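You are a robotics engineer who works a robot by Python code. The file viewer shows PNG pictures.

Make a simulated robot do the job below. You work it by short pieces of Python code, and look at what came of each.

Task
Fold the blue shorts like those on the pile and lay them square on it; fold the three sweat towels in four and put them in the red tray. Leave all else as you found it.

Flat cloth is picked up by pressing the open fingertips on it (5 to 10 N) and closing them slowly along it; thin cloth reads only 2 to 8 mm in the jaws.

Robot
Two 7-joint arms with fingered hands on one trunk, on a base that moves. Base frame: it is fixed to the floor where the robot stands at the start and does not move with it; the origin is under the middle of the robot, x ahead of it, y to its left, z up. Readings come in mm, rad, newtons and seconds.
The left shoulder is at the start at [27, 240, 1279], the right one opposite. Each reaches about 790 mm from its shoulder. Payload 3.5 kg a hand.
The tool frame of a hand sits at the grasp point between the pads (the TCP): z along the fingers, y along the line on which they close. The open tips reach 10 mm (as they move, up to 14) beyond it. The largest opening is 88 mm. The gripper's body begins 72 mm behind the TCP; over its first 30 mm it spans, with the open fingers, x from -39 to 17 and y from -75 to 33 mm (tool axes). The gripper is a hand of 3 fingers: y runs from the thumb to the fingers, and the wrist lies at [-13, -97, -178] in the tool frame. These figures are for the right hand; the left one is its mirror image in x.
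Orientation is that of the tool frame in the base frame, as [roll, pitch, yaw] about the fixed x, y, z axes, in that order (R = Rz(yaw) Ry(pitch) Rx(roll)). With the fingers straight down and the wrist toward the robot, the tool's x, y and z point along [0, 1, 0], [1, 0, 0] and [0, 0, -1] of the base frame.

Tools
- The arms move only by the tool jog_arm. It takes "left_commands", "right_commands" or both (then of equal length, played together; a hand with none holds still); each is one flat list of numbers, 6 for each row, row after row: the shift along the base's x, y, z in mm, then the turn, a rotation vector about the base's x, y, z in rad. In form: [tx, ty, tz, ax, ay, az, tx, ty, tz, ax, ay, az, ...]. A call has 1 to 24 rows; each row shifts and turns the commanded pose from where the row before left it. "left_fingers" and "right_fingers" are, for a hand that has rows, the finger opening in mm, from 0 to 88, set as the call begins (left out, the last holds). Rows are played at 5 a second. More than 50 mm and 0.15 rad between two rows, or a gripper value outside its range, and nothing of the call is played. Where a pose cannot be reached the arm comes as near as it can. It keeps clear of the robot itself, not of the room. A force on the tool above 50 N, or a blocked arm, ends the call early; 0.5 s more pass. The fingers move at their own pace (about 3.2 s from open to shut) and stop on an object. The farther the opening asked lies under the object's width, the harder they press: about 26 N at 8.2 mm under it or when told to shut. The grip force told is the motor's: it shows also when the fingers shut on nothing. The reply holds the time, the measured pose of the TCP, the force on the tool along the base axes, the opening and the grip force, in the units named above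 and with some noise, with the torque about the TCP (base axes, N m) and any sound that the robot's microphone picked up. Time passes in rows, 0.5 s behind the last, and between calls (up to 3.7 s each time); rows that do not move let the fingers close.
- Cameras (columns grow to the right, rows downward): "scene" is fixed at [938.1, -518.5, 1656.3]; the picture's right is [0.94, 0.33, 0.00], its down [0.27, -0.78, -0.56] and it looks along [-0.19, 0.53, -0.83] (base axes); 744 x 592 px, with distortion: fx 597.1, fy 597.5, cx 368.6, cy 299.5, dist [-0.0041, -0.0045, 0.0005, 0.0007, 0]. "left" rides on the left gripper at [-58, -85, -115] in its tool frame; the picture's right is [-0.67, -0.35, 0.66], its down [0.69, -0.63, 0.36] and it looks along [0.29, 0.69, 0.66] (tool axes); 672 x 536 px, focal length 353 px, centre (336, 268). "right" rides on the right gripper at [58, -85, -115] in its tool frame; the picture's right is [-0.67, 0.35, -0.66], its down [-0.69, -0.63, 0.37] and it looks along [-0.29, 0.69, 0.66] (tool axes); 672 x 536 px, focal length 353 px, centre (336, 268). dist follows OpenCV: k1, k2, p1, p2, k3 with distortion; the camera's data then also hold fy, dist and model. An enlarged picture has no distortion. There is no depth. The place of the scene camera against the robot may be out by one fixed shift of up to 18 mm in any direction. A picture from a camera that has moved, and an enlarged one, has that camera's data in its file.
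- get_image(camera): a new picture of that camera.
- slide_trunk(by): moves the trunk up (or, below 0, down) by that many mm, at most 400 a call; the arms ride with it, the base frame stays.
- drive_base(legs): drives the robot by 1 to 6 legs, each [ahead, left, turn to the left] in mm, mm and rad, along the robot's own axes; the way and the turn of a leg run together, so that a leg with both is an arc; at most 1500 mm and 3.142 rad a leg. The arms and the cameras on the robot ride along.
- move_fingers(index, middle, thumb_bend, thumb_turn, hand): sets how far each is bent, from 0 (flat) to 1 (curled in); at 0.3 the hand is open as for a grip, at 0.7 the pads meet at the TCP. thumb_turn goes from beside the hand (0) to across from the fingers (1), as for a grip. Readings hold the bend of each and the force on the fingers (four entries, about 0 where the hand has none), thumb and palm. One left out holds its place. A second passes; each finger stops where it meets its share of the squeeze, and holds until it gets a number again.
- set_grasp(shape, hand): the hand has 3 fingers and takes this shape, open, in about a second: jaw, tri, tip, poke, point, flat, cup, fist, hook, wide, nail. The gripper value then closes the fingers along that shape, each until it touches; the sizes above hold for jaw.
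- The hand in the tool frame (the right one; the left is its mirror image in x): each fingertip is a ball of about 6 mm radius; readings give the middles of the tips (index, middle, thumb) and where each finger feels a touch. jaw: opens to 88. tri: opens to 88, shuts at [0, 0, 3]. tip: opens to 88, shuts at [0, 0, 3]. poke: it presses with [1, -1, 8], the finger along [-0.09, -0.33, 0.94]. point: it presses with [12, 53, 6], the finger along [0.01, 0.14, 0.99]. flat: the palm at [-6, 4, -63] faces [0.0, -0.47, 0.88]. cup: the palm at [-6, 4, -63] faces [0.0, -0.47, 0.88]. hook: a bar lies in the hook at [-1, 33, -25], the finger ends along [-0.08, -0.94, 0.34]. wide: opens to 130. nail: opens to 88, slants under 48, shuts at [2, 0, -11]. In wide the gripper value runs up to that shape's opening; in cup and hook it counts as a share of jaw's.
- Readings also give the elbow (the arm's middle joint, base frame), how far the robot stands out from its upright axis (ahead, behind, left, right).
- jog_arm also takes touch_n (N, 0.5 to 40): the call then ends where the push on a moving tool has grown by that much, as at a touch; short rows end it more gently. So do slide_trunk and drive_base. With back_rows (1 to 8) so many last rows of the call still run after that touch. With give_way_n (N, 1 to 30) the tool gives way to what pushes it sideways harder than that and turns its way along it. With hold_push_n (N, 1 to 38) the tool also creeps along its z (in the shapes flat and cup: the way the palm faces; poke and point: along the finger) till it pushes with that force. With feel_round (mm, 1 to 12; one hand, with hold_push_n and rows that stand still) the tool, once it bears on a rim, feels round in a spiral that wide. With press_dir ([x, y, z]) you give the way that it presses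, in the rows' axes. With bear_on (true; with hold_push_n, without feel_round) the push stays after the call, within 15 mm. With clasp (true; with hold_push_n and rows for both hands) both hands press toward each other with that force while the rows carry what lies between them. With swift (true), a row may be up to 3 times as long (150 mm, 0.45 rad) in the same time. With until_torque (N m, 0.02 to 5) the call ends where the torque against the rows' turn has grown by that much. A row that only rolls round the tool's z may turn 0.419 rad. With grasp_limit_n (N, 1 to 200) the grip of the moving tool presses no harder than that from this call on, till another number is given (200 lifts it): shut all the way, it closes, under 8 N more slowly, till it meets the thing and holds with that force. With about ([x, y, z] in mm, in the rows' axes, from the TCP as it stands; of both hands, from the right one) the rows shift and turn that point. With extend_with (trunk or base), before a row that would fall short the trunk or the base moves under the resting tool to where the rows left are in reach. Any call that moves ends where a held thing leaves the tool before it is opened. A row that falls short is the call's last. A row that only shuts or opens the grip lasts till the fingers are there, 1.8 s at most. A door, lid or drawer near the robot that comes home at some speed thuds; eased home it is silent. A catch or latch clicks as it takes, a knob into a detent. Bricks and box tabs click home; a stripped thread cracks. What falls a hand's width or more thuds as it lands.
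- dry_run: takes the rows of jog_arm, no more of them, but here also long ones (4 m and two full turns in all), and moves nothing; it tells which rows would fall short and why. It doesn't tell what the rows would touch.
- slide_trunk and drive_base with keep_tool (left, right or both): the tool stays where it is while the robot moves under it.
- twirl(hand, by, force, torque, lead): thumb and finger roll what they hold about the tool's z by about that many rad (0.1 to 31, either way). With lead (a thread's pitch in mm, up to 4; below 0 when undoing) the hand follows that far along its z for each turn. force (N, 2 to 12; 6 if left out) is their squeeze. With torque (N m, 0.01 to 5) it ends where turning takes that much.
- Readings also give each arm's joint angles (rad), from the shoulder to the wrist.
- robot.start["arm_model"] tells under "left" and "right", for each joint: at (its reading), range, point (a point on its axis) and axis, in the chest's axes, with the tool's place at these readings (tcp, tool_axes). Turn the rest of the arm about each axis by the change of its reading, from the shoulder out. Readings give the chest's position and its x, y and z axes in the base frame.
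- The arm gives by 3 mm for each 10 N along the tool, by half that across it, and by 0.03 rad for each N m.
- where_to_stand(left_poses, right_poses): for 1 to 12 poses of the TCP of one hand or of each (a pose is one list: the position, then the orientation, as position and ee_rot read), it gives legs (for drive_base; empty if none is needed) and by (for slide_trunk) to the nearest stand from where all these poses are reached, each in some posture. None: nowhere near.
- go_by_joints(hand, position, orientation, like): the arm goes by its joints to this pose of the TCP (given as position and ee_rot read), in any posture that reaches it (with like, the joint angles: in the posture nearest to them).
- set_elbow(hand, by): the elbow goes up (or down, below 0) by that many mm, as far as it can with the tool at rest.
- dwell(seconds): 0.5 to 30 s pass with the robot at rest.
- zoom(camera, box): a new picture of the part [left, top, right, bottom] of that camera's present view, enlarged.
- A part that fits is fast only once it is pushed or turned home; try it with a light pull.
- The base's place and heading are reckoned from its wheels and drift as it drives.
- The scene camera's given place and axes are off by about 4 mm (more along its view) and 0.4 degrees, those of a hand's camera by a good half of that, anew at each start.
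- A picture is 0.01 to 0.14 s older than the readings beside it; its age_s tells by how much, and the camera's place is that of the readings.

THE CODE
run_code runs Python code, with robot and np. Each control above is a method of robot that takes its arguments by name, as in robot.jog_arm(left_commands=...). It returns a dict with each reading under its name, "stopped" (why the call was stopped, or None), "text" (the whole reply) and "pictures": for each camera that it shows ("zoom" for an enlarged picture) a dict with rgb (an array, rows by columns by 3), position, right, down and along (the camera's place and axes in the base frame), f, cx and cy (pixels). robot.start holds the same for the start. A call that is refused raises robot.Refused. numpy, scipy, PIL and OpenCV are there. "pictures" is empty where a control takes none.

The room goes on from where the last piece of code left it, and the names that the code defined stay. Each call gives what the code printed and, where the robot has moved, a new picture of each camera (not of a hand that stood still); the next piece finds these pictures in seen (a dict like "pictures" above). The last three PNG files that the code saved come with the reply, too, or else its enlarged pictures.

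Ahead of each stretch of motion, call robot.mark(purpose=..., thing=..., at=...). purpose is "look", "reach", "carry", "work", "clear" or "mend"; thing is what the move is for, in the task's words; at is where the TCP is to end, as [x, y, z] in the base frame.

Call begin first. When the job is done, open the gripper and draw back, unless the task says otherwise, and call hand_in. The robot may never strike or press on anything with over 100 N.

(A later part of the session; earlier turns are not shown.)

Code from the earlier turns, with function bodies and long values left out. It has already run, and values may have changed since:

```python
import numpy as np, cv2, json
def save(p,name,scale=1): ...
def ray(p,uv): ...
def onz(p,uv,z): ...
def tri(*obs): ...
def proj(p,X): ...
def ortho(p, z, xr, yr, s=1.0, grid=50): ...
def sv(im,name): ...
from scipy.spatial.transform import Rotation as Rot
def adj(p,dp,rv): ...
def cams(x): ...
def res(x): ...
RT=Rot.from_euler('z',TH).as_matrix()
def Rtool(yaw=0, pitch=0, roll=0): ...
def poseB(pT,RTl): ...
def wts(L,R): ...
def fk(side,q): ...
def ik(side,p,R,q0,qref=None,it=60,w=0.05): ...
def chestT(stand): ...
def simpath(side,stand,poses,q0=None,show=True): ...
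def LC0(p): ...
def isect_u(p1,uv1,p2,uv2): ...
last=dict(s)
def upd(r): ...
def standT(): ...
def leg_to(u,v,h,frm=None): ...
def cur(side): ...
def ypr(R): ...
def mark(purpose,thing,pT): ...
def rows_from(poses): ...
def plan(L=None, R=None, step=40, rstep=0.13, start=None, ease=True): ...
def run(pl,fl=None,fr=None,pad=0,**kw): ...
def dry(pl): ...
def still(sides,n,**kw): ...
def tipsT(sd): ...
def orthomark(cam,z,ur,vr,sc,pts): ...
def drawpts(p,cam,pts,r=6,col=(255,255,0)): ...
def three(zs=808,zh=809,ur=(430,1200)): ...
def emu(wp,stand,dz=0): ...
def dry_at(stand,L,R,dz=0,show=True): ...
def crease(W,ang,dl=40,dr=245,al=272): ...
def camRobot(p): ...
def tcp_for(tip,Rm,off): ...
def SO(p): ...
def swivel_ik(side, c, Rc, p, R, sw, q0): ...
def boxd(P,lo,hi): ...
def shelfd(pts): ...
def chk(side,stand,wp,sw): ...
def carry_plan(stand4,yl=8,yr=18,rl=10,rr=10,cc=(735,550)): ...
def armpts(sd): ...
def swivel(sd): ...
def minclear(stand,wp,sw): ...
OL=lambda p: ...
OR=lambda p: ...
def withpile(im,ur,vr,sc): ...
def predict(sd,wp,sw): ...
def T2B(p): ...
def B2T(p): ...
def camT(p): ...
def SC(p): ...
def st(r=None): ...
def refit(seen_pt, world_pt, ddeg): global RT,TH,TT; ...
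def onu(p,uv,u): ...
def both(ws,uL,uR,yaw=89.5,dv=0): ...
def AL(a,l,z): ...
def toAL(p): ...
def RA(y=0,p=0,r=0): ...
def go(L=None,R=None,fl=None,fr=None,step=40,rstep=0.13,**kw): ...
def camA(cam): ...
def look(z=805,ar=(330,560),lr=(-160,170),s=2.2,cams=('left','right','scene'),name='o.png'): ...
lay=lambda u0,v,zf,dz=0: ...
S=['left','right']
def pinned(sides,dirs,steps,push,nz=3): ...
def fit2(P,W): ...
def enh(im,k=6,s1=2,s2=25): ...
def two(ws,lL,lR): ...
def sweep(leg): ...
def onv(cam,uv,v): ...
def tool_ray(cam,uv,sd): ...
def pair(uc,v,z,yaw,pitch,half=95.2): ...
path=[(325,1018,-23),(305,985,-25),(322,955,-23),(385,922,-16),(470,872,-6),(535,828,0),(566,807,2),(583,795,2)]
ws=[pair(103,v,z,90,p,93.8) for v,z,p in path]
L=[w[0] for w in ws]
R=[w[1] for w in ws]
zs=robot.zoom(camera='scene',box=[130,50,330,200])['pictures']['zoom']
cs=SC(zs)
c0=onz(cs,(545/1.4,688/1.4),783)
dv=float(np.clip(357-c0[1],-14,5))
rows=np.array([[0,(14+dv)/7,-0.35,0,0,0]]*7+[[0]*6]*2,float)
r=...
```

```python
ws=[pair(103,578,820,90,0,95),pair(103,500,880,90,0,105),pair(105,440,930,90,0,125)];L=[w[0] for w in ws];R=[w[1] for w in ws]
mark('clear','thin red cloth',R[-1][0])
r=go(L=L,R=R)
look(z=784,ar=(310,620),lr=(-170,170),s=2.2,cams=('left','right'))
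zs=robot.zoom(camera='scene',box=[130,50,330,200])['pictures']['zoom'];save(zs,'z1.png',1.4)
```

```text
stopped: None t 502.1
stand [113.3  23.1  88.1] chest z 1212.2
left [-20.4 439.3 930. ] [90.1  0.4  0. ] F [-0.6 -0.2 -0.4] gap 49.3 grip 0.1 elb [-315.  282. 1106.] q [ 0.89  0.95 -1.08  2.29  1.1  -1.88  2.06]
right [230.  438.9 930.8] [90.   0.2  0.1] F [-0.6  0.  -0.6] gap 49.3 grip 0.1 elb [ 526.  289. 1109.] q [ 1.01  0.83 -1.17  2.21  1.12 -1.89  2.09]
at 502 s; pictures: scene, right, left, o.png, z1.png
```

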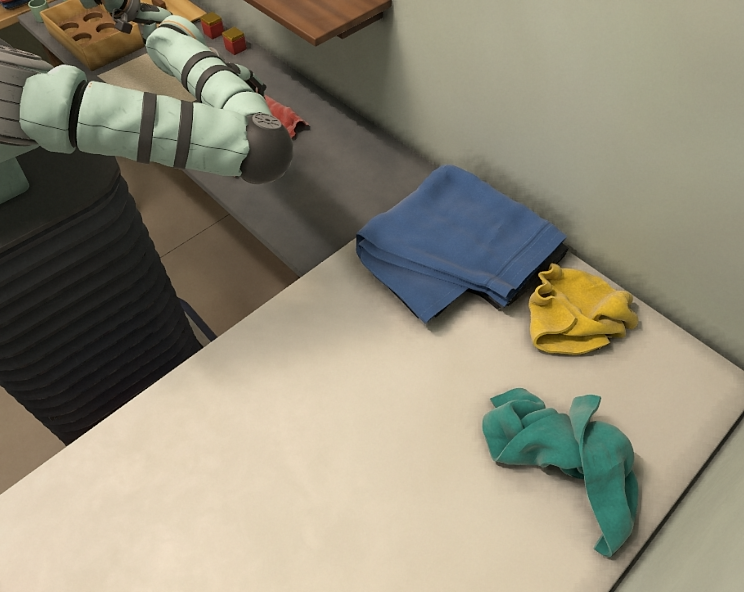

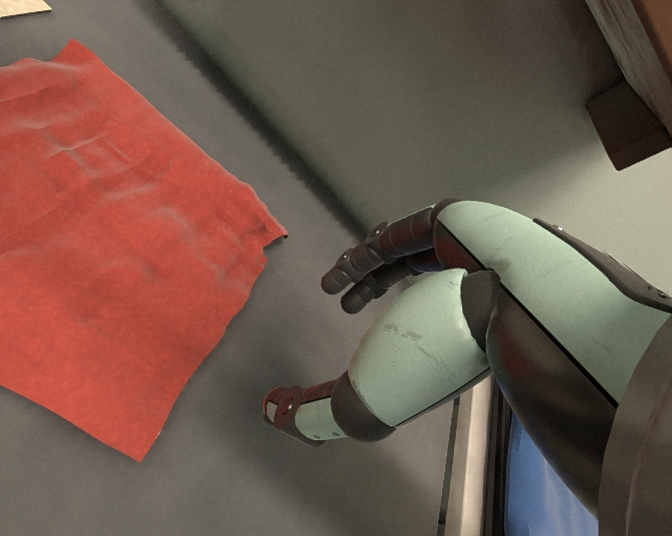

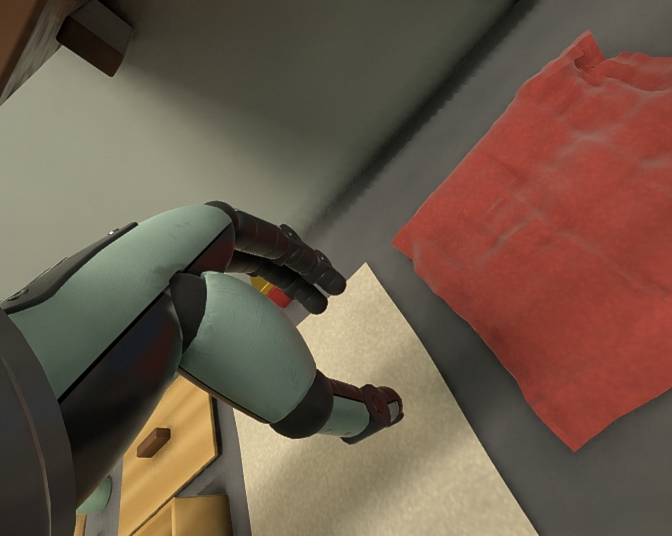

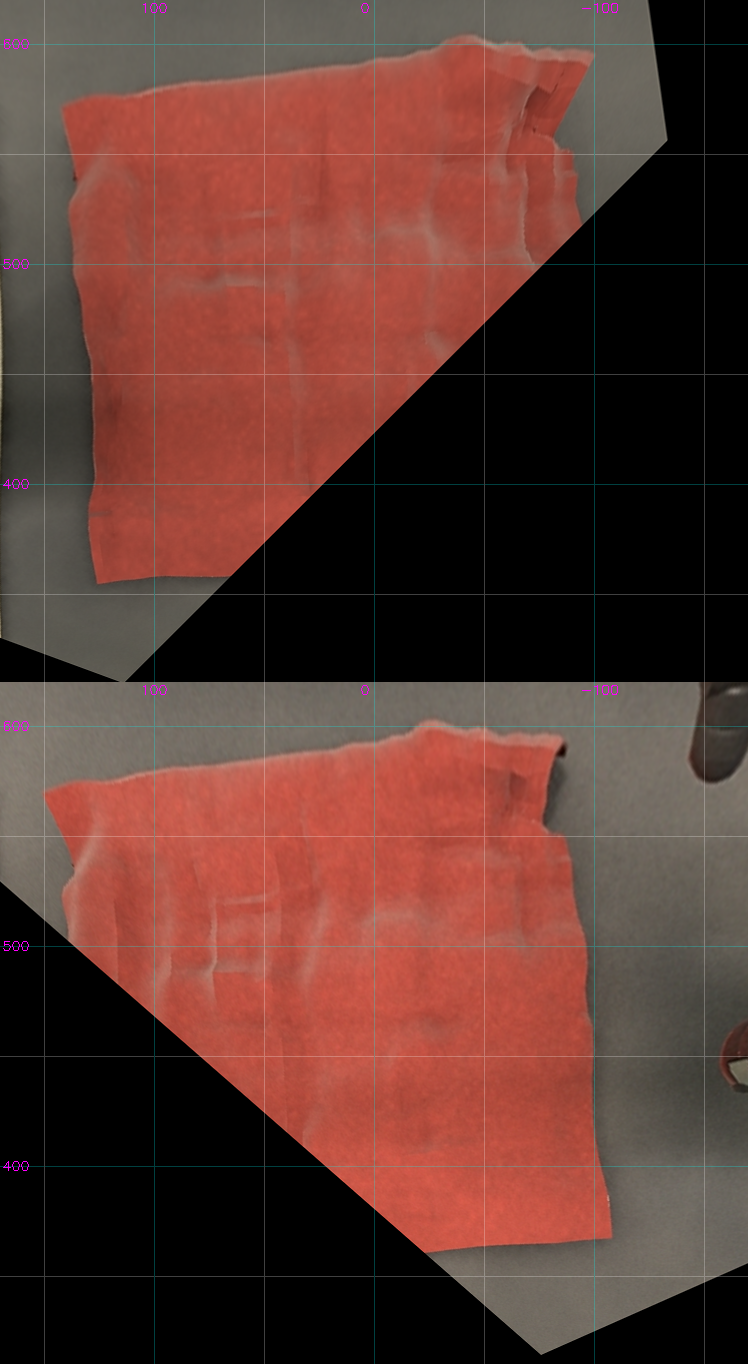

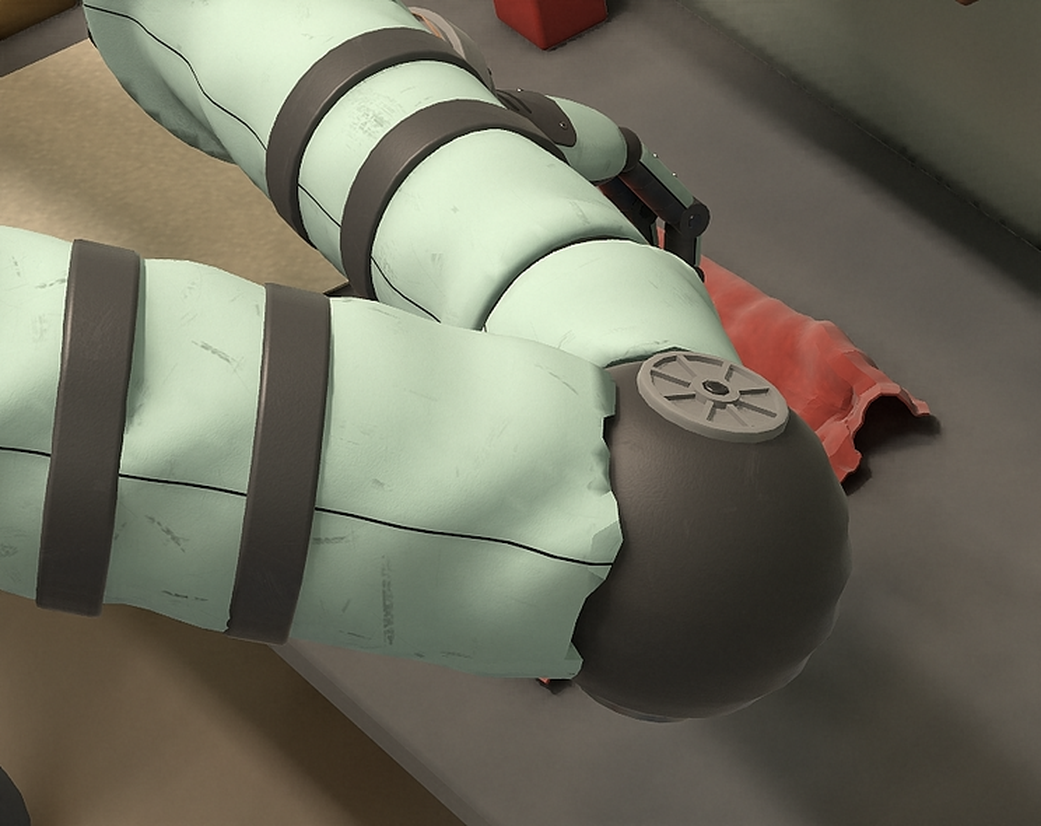

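```python
for yaw in(-50,-60,-70,-80,-90):
  for pit in(0,-20):
    wp=[(AL(400,-20,1010),RA(yaw/2,pit/2)),(AL(400,30,985),RA(yaw,pit)),(AL(400,-80,880),RA(yaw,pit)),(AL(400,-165,800),RA(yaw,pit))]
    d=robot.dry_run(right_commands=rows_from([cur('right')]+wp),left_commands=rows_from([cur('left')]+[(AL(380,330,930),RA(0))]*4))
    print(yaw,pit,d['text'][:260].replace('\n',' | '))
```

```text
-50 0 right hand would fall short: row 2, 3, 4 (row 2: the arm would meet the robot's body; short by 14.0 mm and 0.105 rad; another posture of the arm reaches the last pose; with extend_with the robot looks for a place from which the rows are in reach) | left fingerti
-50 -20 every row is in reach | left fingertips at the last pose, as now bent (base frame): [[19.0, 474.0, 927.0], [7.0, 481.0, 926.0], [-17.0, 422.0, 928.0]] | right fingertips at the last pose, as now bent (base frame): [[466.0, 231.0, 786.0], [468.0, 217.0, 786.0], [41
-60 0 right hand would fall short: row 2, 3, 4 (row 2: the arm would meet the robot's body; short by 26.0 mm and 0.262 rad; another posture of the arm reaches the last pose; with extend_with the robot looks for a place from which the rows are in reach) | left fingerti
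-60 -20 right hand would fall short: row 4 (row 4: joint 3, 7 at its end (1 is at the shoulder); short by 30.0 mm and 0.017 rad; another posture of the arm reaches the last pose; with extend_with the robot looks for a place from which the rows are in reach) | left finge
-70 0 right hand would fall short: row 2, 3, 4 (row 2: the arm would meet the robot's body; short by 35.0 mm and 0.384 rad; another posture of the arm reaches the last pose; with extend_with the robot looks for a place from which the rows are in reach) | left fingerti
-70 -20 right hand would fall short: row 4 (row 4: joint 3, 7 at its end (1 is at the shoulder); short by 59.0 mm and 0.017 rad; another posture of the arm reaches the last pose; with extend_with the robot looks for a place from which the rows are in reach) | left finge
-80 0 right hand would fall short: row 2, 3, 4 (row 2: the arm would meet the robot's body; short by 42.0 mm and 0.524 rad; another posture of the arm reaches the last pose; with extend_with the robot looks for a place from which the rows are in reach) | left fingerti
-80 -20 right hand would fall short: row 4 (row 4: joint 3, 7 at its end (1 is at the shoulder); short by 79.0 mm and 0.017 rad; another posture of the arm reaches the last pose; with extend_with the robot looks for a place from which the rows are in reach) | left finge
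-90 0 right hand would fall short: row 2, 3, 4 (row 2: the arm would meet the robot's body; short by 48.0 mm and 0.663 rad; another posture of the arm reaches the last pose; with extend_with the robot looks for a place from which the rows are in reach) | left fingerti
-90 -20 right hand would fall short: row 2, 3, 4 (row 2: the arm would meet the robot's body; short by 13.0 mm and 0.192 rad; another posture of the arm reaches the last pose; with extend_with the robot looks for a place from which the rows are in reach) | left fingerti
at 502 s; pictures: scene
```

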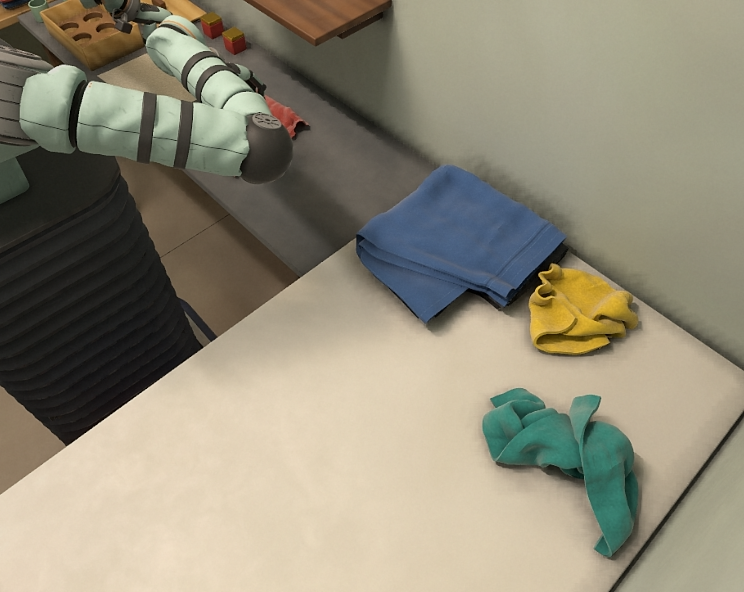

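```python
mark('mend','thin blue cloth, back to the bench',(690,-205,930))
r=robot.set_elbow(hand='right',by=-125);st(r)
leg=leg_to(300,17,-17);print(sweep(leg),swivel('right'),swivel('left'))
```

```text
stopped: None t 503.3
stand [113.3  23.1  88.1] chest z 1212.3
left [-20.8 439.  930.6] [90.1  0.4  0. ] F [ 0.3  0.4 -0.4] gap 49.3 grip 0.1 elb [-315.  282. 1107.] q [ 0.89  0.95 -1.08  2.29  1.1  -1.88  2.06]
right [229.7 438.4 930.4] [89.9  0.1  0.1] F [-1.1 -0.6  1.4] gap 49.3 grip 0.1 elb [471. 218. 983.] q [ 0.57  0.5  -0.68  2.19  1.   -2.21  1.73]
{'left': (0, np.int64(3), array([  98.,  556., 1107.]), np.float64(0.45)), 'right': (53, np.int64(8), array([230., 500., 930.]), np.float64(0.0))} 42.161388411119134 77.60320201803907
at 503 s; pictures: scene
```

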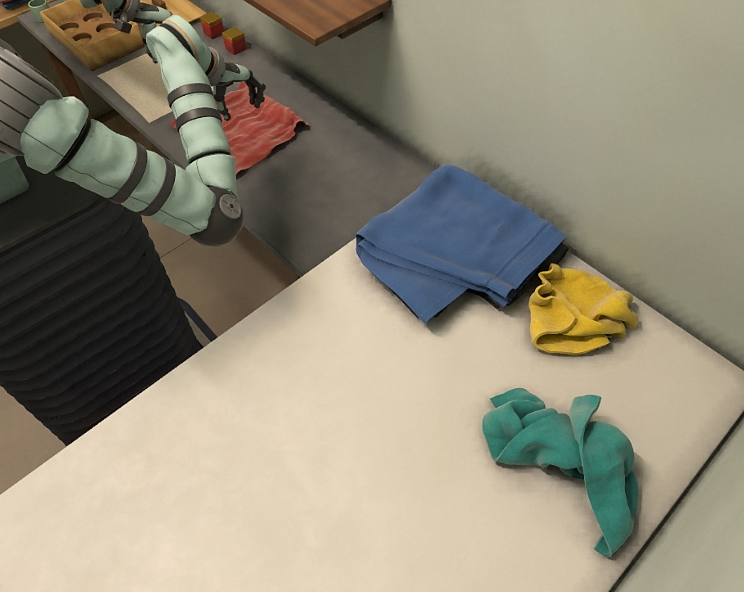

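```python
r=robot.set_elbow(hand='left',by=-140);st(r)
leg=leg_to(300,17,-17);sw_=sweep(leg);print(sw_,swivel('left'))
def sweep3(leg):
    u0,v0,h0=standT();out={}
    for sd in S:
        p,R=cur(sd);ap=armpts(sd)
        pts=[*np.linspace(ap[1],ap[3],5),*np.linspace(ap[3],ap[5],5),p,p+R@np.array([0,45,-60]),p+R@np.array([0,0,-110])];rad=np.array([55]*10+[30,20,45])
        pa=np.array([toAL(x) for x in pts]);best=1e9
        for s in np.linspace(0,1,41):
            th=leg[2]*s;d=np.array(leg[:2])*s
            if abs(th)>1e-6:d=np.array([[np.sin(th),-(1-np.cos(th))],[1-np.cos(th),np.sin(th)]])/th@d
            a=np.radians(h0);b=np.array([u0,v0])+np.array([[np.cos(a),-np.sin(a)],[np.sin(a),np.cos(a)]])@d
            w=pa@Rot.from_euler('z',a+th).as_matrix().T+[*b,0]
            for nm,dd in(('shelf',boxd(w,(-600,553,1058),(330,760,1082))-rad),('pile',boxd(w,(540,395,800),(830,720,872))-rad),('rwall',w[:,1]+565-rad),('lwall',725-w[:,1]-rad)):
                i=dd.argmin()
                if dd[i]<best:best=dd[i];out[sd]=(round(best),nm,int(i),w[i].round().tolist())
    return out
sw_=sweep3(leg);print(sw_)
if min(x[0] for x in sw_.values())>15:
    r=robot.drive_base(legs=[leg]);st(r)
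```

```text
stopped: None t 504.4
stand [113.3  23.1  88.1] chest z 1212.2
left [-20.7 438.8 930.5] [90.1  0.2 -0.1] F [ 0.2  0.5 -1. ] gap 49.3 grip 0.0 elb [-238.  199.  964.] q [ 0.42  0.49 -0.51  2.26  0.97 -2.22  1.61]
right [230.6 438.4 930.2] [89.9  0.2  0.1] F [-1.6 -1.   1. ] gap 49.3 grip 0.1 elb [471. 219. 984.] q [ 0.57  0.5  -0.68  2.19  1.   -2.2   1.73]
{'left': (8, np.int64(8), array([192., 545., 931.]), np.float64(0.2)), 'right': (53, np.int64(8), array([231., 500., 930.]), np.float64(0.0))} 36.53042747735947
{'left': (23, 'shelf', 12, [195.0, 488.0, 1040.0]), 'right': (60, 'pile', 10, [501.0, 339.0, 930.0])}
stopped: None t 509.4
stand [299.1  19.8 -15. ] chest z 1212.3
left [736.6  53.2 930.5] [-13.2   0.4  -0. ] F [-0.4 -0.  -0.8] gap 49.3 grip 0.0 elb [555. 320. 965.] q [ 0.42  0.49 -0.52  2.26  0.97 -2.22  1.61]
right [ 678.5 -190.6  930.4] [-13.5   0.2   0.1] F [-0.2  1.   1.4] gap 49.3 grip 0.1 elb [ 409. -376.  984.] q [ 0.57  0.5  -0.68  2.19  1.   -2.2   1.73]
at 509 s; pictures: scene, right, left
```

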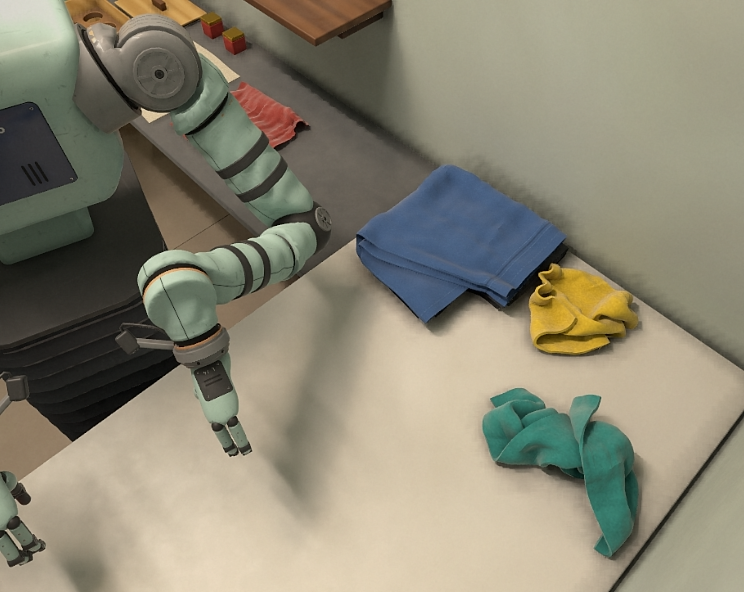

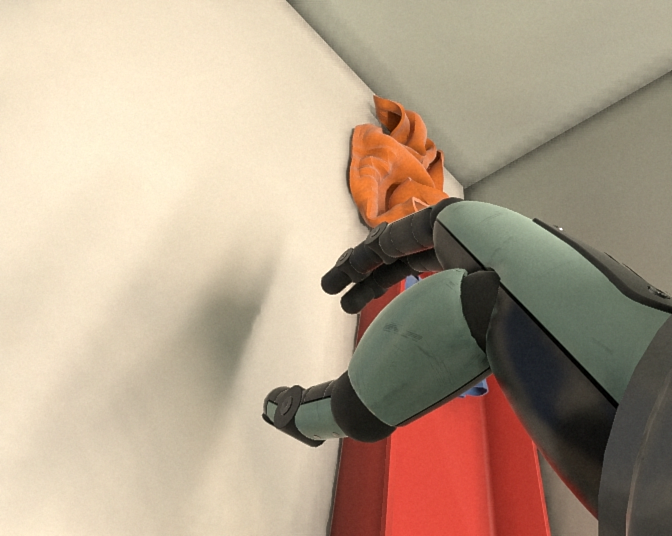

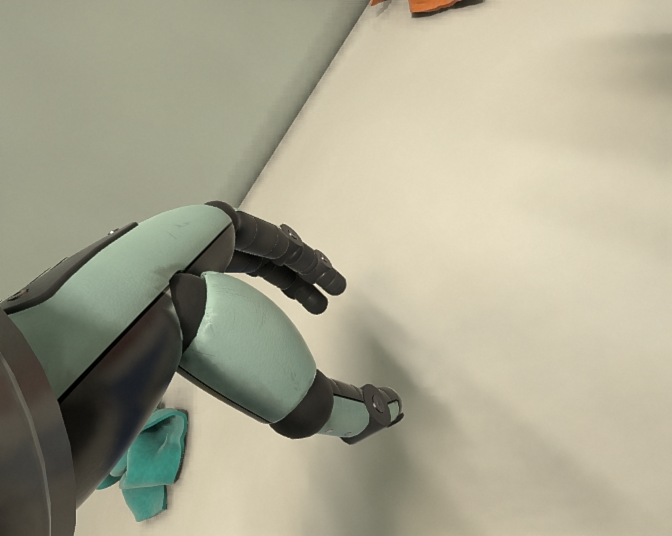

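```python
z1=robot.zoom(camera='scene',box=[190,400,275,468])['pictures']['zoom'];z2=robot.zoom(camera='scene',box=[0,470,120,570])['pictures']['zoom']
z3=robot.zoom(camera='right',box=[420,150,510,222])['pictures']['zoom']
sv(np.hstack([z1['rgb'][:560],z2['rgb'][:560]]),'z1.png');save(z3,'z2.png',1)
zb0=robot.zoom(camera='right',box=[440,350,520,420])['pictures']['zoom'];save(zb0,'z3.png',1)
```

```text
at 509 s; pictures: z1.png, z2.png, z3.png
```

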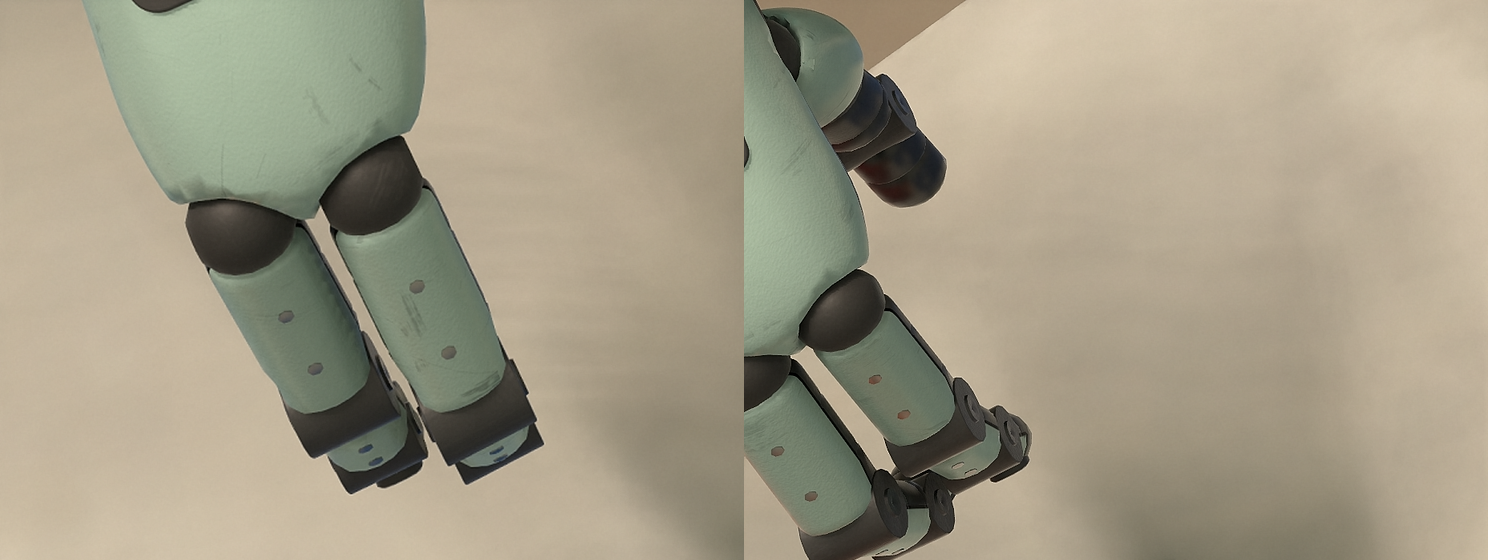

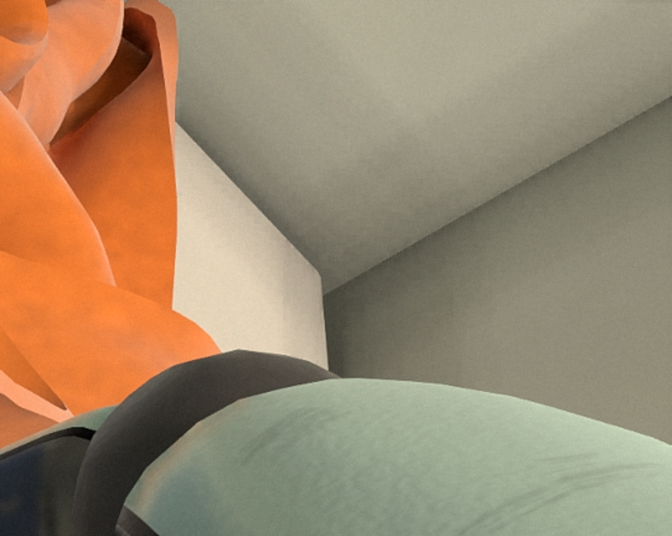

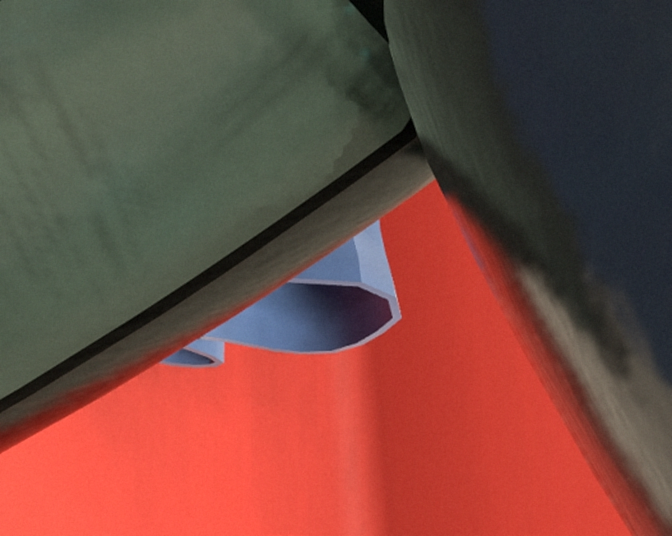

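```python
tl=tipsT('left');tr=tipsT('right')
P=[tl[0],tl[1],tr[0],tr[2],onz(camT(z3),(321,274),802.5)]
W=[onz(SC(z1),(388,445),tl[0][2]),onz(SC(z1),(492,430),tl[1][2]),onz(SC(z2),(995-744,442),tr[0][2]),onz(SC(z2),(907-744,168),tr[2][2]),[1200,-564,0]]
f=fit2(P,W);refit(*f);st()
cb0=camT(zb0)
wp=[((685,-330,930),Rtool(-8)),((700,-455,905),Rtool(0,8)),((706,-485,878),Rtool(0,15))]
predict('right',wp,swivel('right'))
mark('mend','thin blue cloth, back to the bench',wp[-1][0])
r=go(R=wp,fr=36)
zb=robot.zoom(camera='right',box=[120,130,450,420])['pictures']['zoom'];save(zb,'z2.png',1.8)
```

```text
ddeg 1.83 res [[-0.1, -1.1], [-4.9, -0.5], [2.5, 1.6], [4.2, 0.9], [-1.8, -0.8]]
stand [292.7  18.5 -16.8] chest z 1212.3
left [731.   38.  930.5] [-15.1   0.4   0. ] F [-0.4  0.  -0.8] gap 49.3 grip 0.0 elb [558. 311. 965.] q [ 0.42  0.49 -0.52  2.26  0.97 -2.22  1.61]
right [ 665.1 -203.9  930.4] [-15.3   0.2   0.1] F [-0.2  1.   1.4] gap 49.3 grip 0.1 elb [ 390. -380.  984.] q [ 0.57  0.5  -0.68  2.19  1.   -2.2   1.73]
right [ 685 -330  930] e 0 sw 42 E [ 340. -417.  990.] W [ 587. -329. 1108.] shelf 790
right [ 700 -455  905] e 0 sw 42 E [ 303. -436.  998.] W [ 579. -468. 1068.] shelf 790
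right [ 706 -485  878] e 0 sw 42 E [ 289. -430.  990.] W [ 566. -498. 1025.] shelf 789
stopped: None t 512.2
stand [292.7  18.5 -16.8] chest z 1212.2
left [731.2  36.9 930.5] [-15.1   0.4   0.1] F [ 0.   0.1 -0.8] gap 49.3 grip 0.1 elb [558. 311. 965.] q [ 0.43  0.49 -0.52  2.26  0.97 -2.22  1.61]
right [ 706.9 -485.   877.8] [ 0.1 14.9  0.1] F [-0.7  0.2  0.7] gap 34.5 grip 0.1 elb [ 279. -473. 1037.] q [ 0.31  0.93 -0.28  1.61  1.17 -0.8   0.2 ]
at 512 s; pictures: scene, right, z2.png
```

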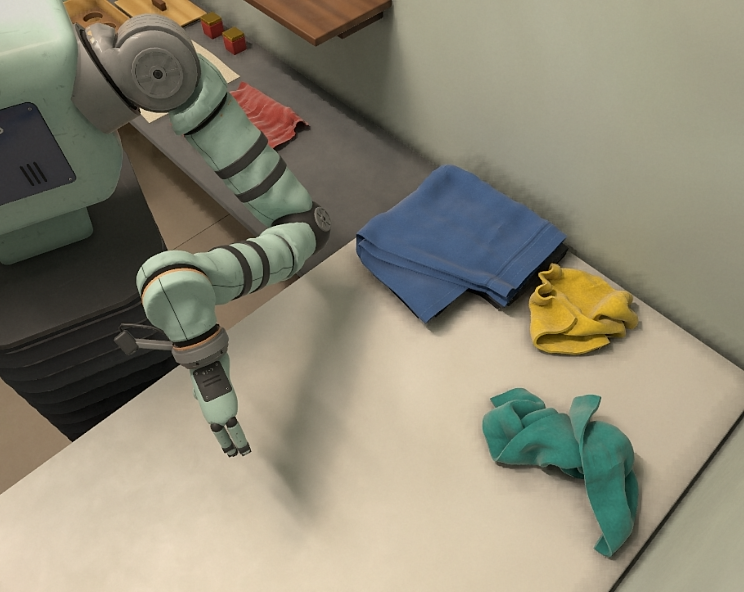

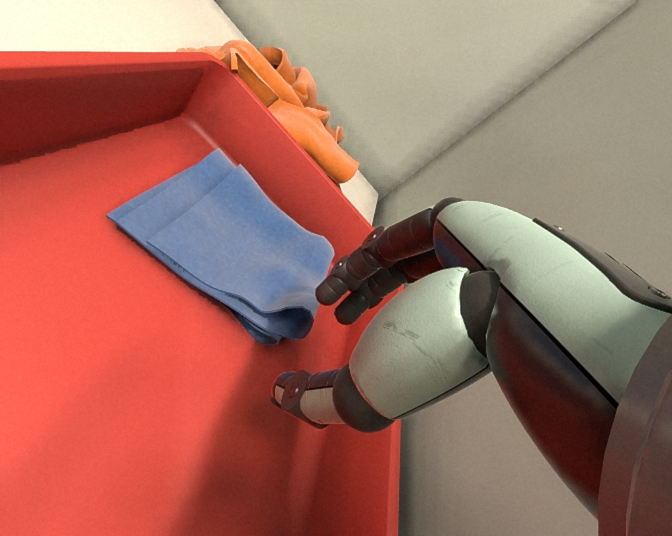

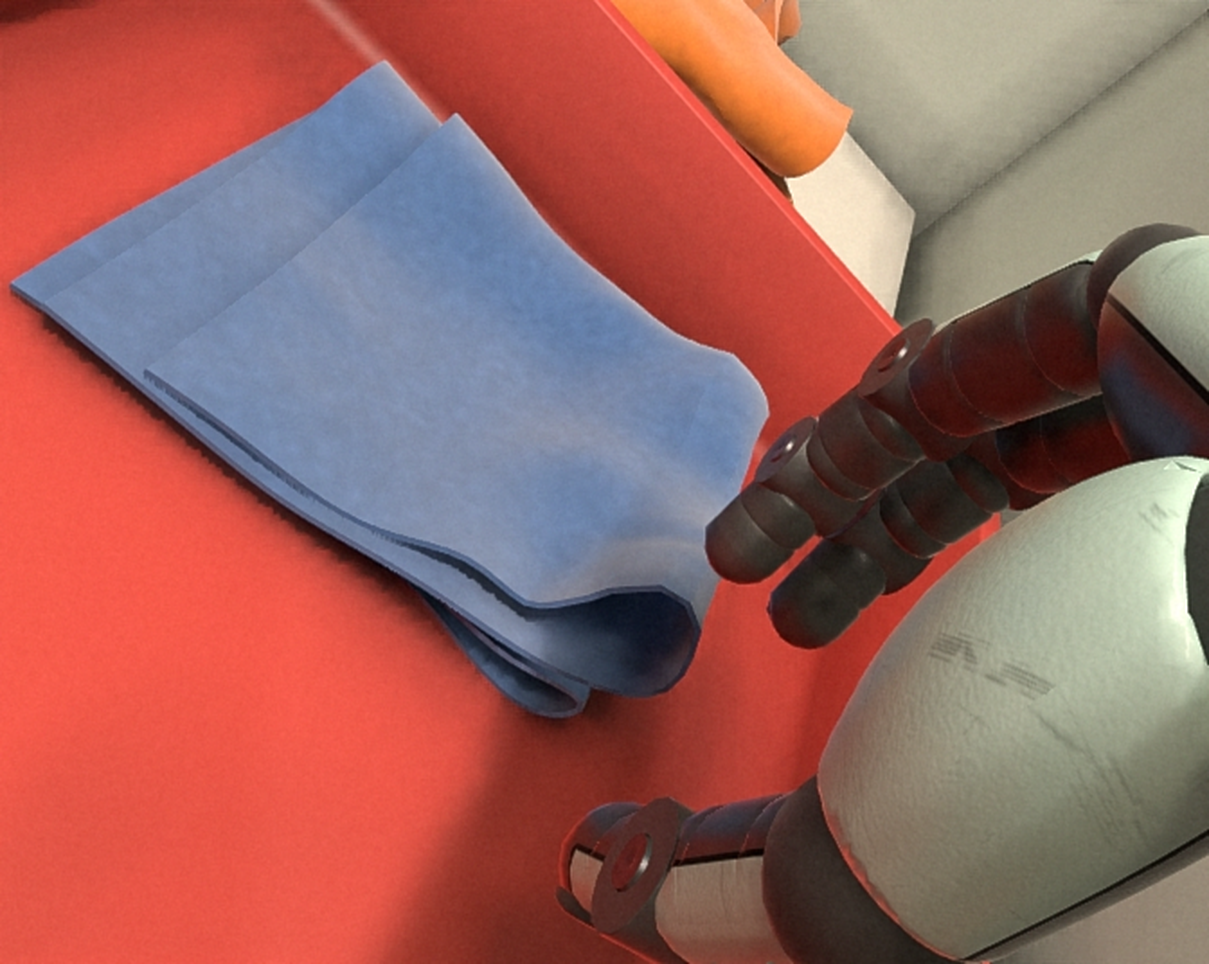

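```python
cb=camT(zb)
for a,b in[((401,318),(700,630)),((392,298),(690,606)),((360,283),(660,587)),((330,351),(650,696)),((223,357),(590,695))]:
    print(tri((cb0,a),(cb,(b[0]/1.8,b[1]/1.8))))
for uv in[(660,587),(615,590),(530,607),(440,550),(600,690),(530,655),(555,715),(145,372),(12,288)]:
    print(uv,[onu(cb,(uv[0]/1.8,uv[1]/1.8),u_).round().tolist() for u_ in(742,748)])
```

```text
(array([ 750. , -497. ,  847.9]), [0.0, 0.0])
(array([ 751.3, -492.7,  849.2]), [0.1, 0.1])
(array([ 751.6, -486.8,  847.6]), [0.1, 0.1])
(array([ 747.8, -501.5,  832.8]), [1.3, 1.3])
(array([ 747.6, -494.9,  820.9]), [0.7, 0.7])
(660, 587) [[742.0, -483.0, 855.0], [748.0, -485.0, 850.0]]
(615, 590) [[742.0, -479.0, 848.0], [748.0, -481.0, 843.0]]
(530, 607) [[742.0, -473.0, 833.0], [748.0, -475.0, 828.0]]
(440, 550) [[742.0, -456.0, 829.0], [748.0, -457.0, 824.0]]
(600, 690) [[742.0, -493.0, 830.0], [748.0, -495.0, 824.0]]
(530, 655) [[742.0, -480.0, 825.0], [748.0, -482.0, 819.0]]
(555, 715) [[742.0, -492.0, 818.0], [748.0, -494.0, 812.0]]
(145, 372) [[742.0, -404.0, 816.0], [748.0, -402.0, 810.0]]
(12, 288) [[742.0, -381.0, 812.0], [748.0, -379.0, 805.0]]
at 512 s; pictures: none, as the robot has not moved
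```

```python
Rm=Rtool(-7,34)
wp=[((735,-487,856),Rtool(-6,31)),((767,-492,849),Rm)]
predict('right',wp,swivel('right'))
mark('mend','thin blue cloth, back to the bench',wp[-1][0])
r=go(R=wp,fr=30,step=18)
print(tipsT('right').round(1))
zb=robot.zoom(camera='right',box=[190,220,420,450])['pictures']['zoom'];save(zb,'z2.png',1.6)
```

```text
right [ 735 -487  856] e 0 sw 63 E [ 279. -458. 1016.] W [ 560. -481.  959.] shelf 791
right [ 767 -492  849] e 0 sw 63 E [ 311. -453. 1015.] W [ 587. -483.  942.] shelf 791
stopped: None t 513.8
stand [292.7  18.5 -16.8] chest z 1212.2
left [731.2  37.1 930.5] [-15.1   0.4   0. ] F [ 0.1  0.3 -0.8] gap 49.3 grip 0.0 elb [558. 311. 965.] q [ 0.43  0.49 -0.52  2.26  0.97 -2.22  1.61]
right [ 767.  -492.2  849.4] [-6.9 33.9 -0.2] F [-1.8  1.   1.2] gap 28.7 grip 0.0 elb [ 307. -425.  988.] q [ 0.33  0.68 -0.25  1.37  0.84 -0.3   0.02]
[[ 786.7 -489.8  858.7]
 [ 784.4 -503.1  858.7]
 [ 751.  -490.9  836.1]]
at 514 s; pictures: scene, right, z2.png
```

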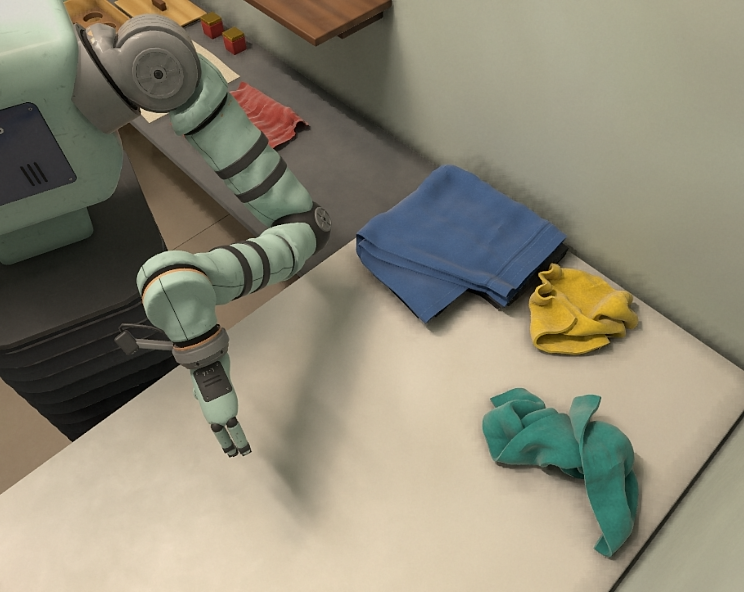

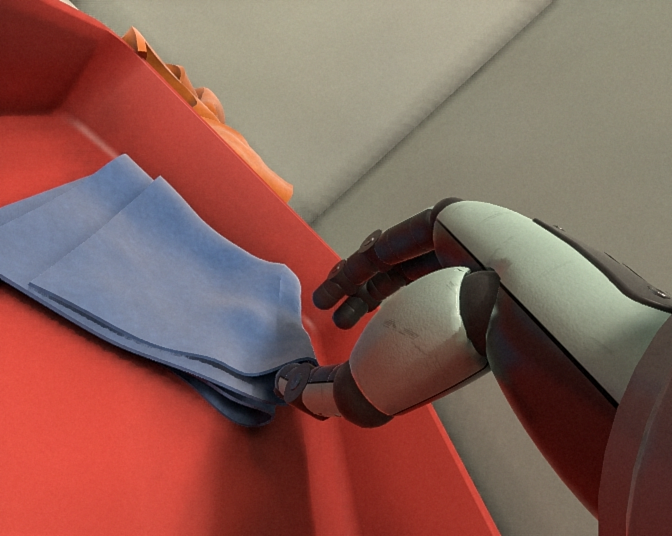

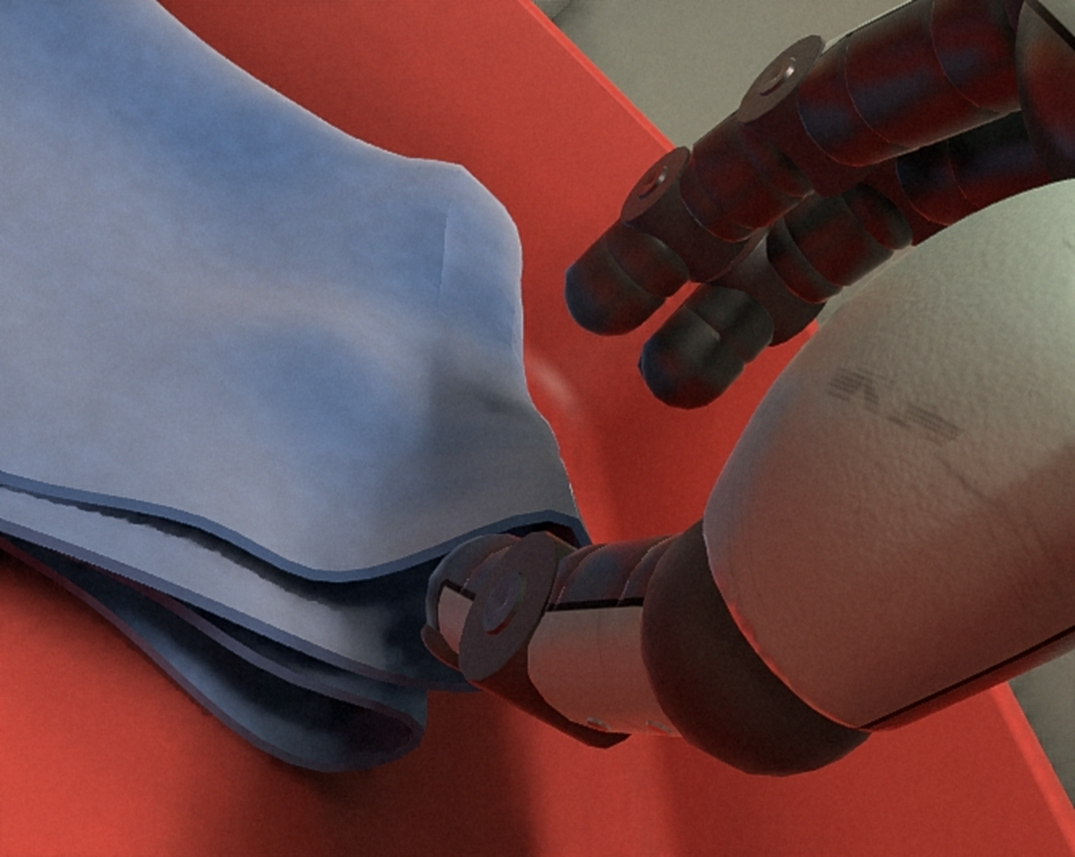

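```python
cc=camT(zb)
for a,b in[((690,606),(578,516)),((660,587),(525,513)),((530,607),(330,577)),((590,695),(428,728))]:
    print(tri((cb,(a[0]/1.8,a[1]/1.8)),(cc,(b[0]/1.6,b[1]/1.6))))
print(tri((cb0,(392,298)),(cc,(578/1.6,516/1.6))),tri((cb0,(360,283)),(cc,(525/1.6,513/1.6))))
print(proj(cc,tipsT('right'))*1.6)
```

```text
(array([ 760.9, -496.7,  842.1]), [0.1, 0.1])
(array([ 762. , -491.5,  838.7]), [1.0, 1.0])
(array([ 749.6, -475.5,  825.7]), [0.5, 0.5])
(array([ 749.7, -496.7,  818.3]), [1.3, 1.3])
(array([ 750.3, -490.4,  848.5]), [1.7, 1.7]) (array([ 751.6, -486.9,  845.1]), [2.2, 2.2])
[[615.64144258 278.50395174]
 [686.2260921  350.13490654]
 [509.14540897 579.92205391]]
at 514 s; pictures: none, as the robot has not moved
```

```python
mark('mend','thin blue cloth, back to the bench',(777,-494,844))
r=go(R=[((769,-493,844.5),Rm),((777,-494,844),Rm)],step=5)
r=still(['right'],9,right_fingers=0,grasp_limit_n=15);st(r)
zb=robot.zoom(camera='right',box=[190,220,420,450])['pictures']['zoom'];save(zb,'z2.png',1.6)
```

```text
stopped: None t 514.9
stand [292.7  18.5 -16.8] chest z 1212.2
left [731.3  37.1 930.5] [-15.1   0.4   0. ] F [ 0.   0.1 -0.8] gap 49.3 grip 0.0 elb [558. 311. 965.] q [ 0.43  0.5  -0.52  2.26  0.97 -2.22  1.61]
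right [ 776.7 -493.4  843.5] [-7.5 34.1  0.4] F [-0.4  1.3  0.9] gap 28.7 grip 0.1 elb [ 318. -423.  989.] q [ 0.37  0.67 -0.27  1.31  0.85 -0.26  0.01]
stopped: None t 518.5
stand [292.7  18.5 -16.8] chest z 1212.2
left [731.2  37.1 930.5] [-15.1   0.4   0. ] F [ 0.   0.2 -0.8] gap 49.3 grip 0.0 elb [558. 311. 965.] q [ 0.43  0.49 -0.52  2.26  0.97 -2.22  1.61]
right [ 776.7 -493.4  843.6] [-7.7 34.1  0.4] F [-0.4  1.   1.2] gap 0.0 grip 14.7 elb [ 318. -423.  989.] q [ 0.37  0.67 -0.27  1.31  0.85 -0.26  0.01]
at 519 s; pictures: scene, right, z2.png
```

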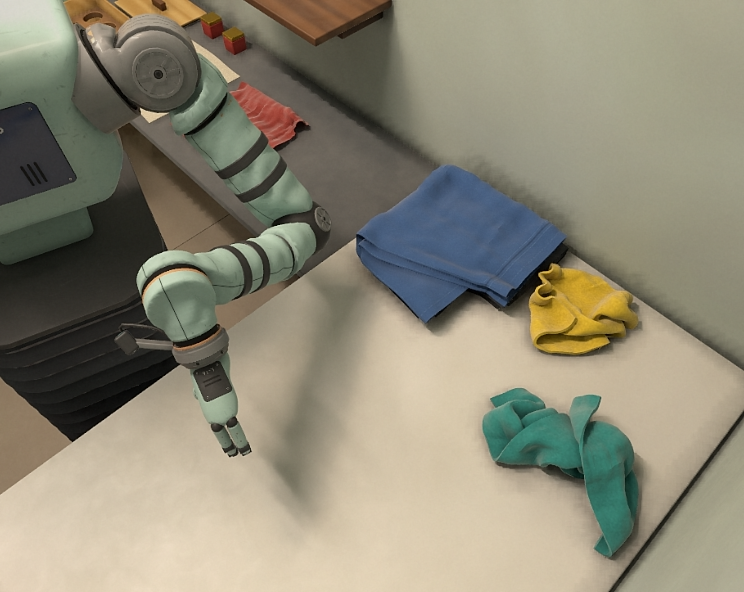

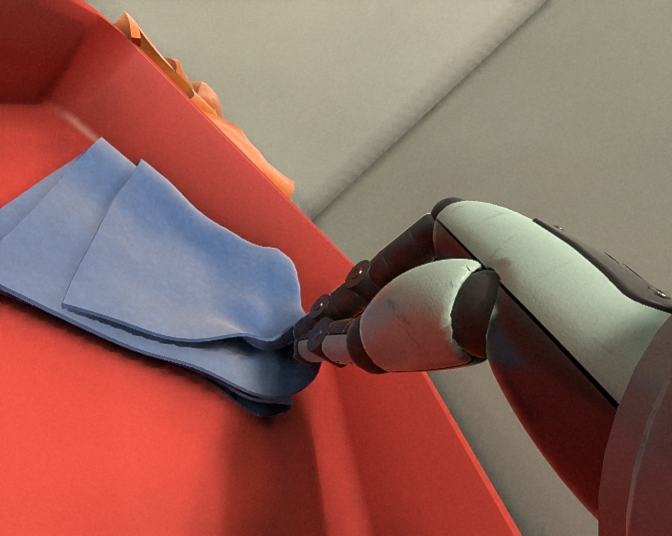

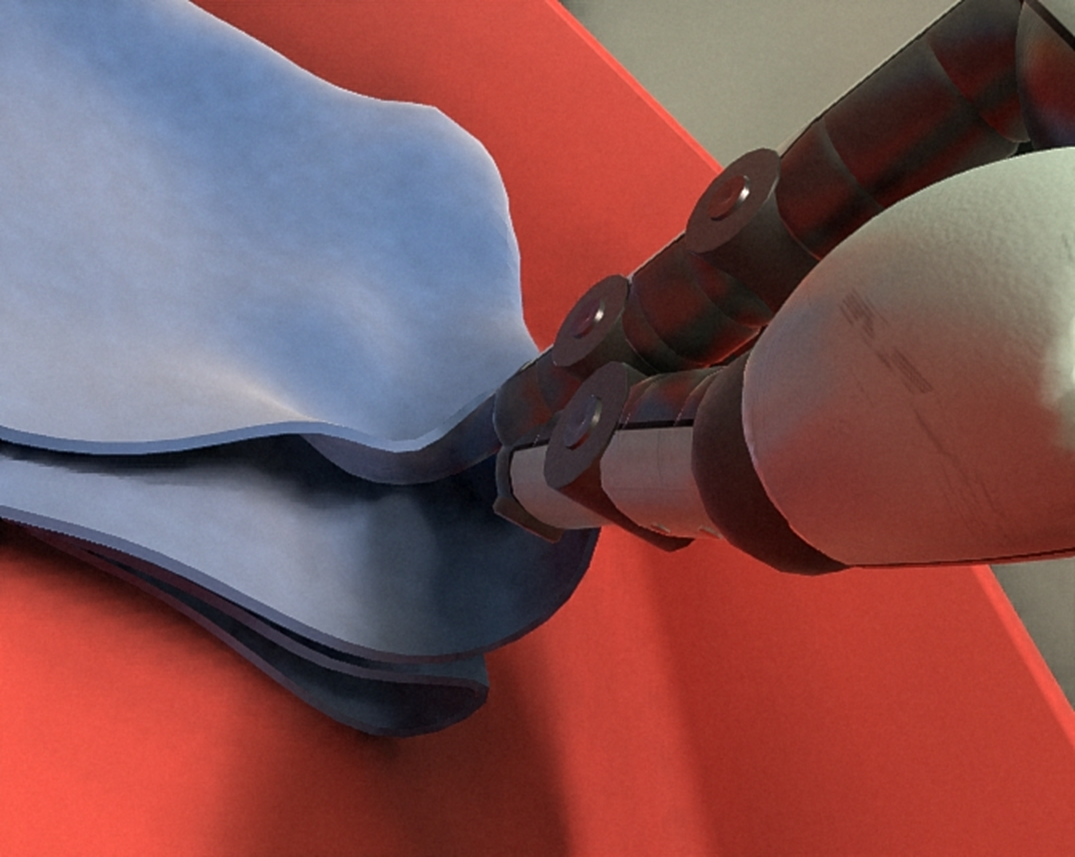

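```python
cd=camT(zb)
print(tri((cc,(428/1.6,728/1.6)),(cd,(488/1.6,692/1.6)),(cb,(590/1.8,695/1.8))))
for uv in[(495,395),(430,450),(400,452),(305,427),(100,447),(598,535),(560,610),(440,660)]:
    print(uv,[onu(cd,(uv[0]/1.6,uv[1]/1.6),u_).round().tolist() for u_ in(755,770,785)])
print(tipsT('right').round(1),last['right_touch'])
zb2=robot.zoom(camera='right',box=[255,300,355,400])['pictures']['zoom'];save(zb2,'z2.png',1.6)
```

```text
(array([ 747. , -493.8,  822.8]), [3.2, 3.7, 0.7])
(495, 395) [[755.0, -472.0, 848.0], [770.0, -479.0, 841.0], [785.0, -487.0, 835.0]]
(430, 450) [[755.0, -471.0, 839.0], [770.0, -479.0, 832.0], [785.0, -486.0, 824.0]]
(400, 452) [[755.0, -469.0, 837.0], [770.0, -477.0, 830.0], [785.0, -484.0, 822.0]]
(305, 427) [[755.0, -461.0, 834.0], [770.0, -467.0, 825.0], [785.0, -473.0, 817.0]]
(100, 447) [[755.0, -449.0, 820.0], [770.0, -454.0, 810.0], [785.0, -458.0, 800.0]]
(598, 535) [[755.0, -491.0, 843.0], [770.0, -501.0, 836.0], [785.0, -511.0, 829.0]]
(560, 610) [[755.0, -495.0, 834.0], [770.0, -506.0, 826.0], [785.0, -516.0, 818.0]]
(440, 660) [[755.0, -490.0, 822.0], [770.0, -500.0, 812.0], [785.0, -510.0, 802.0]]
[[ 779.6 -489.5  841.5]
 [ 779.2 -500.   840.2]
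 [ 775.2 -493.2  838.4]] [None, [-8.9, 54.3, 8.8], [1.1, -56.4, 5.0]]
at 519 s; pictures: z2.png
```

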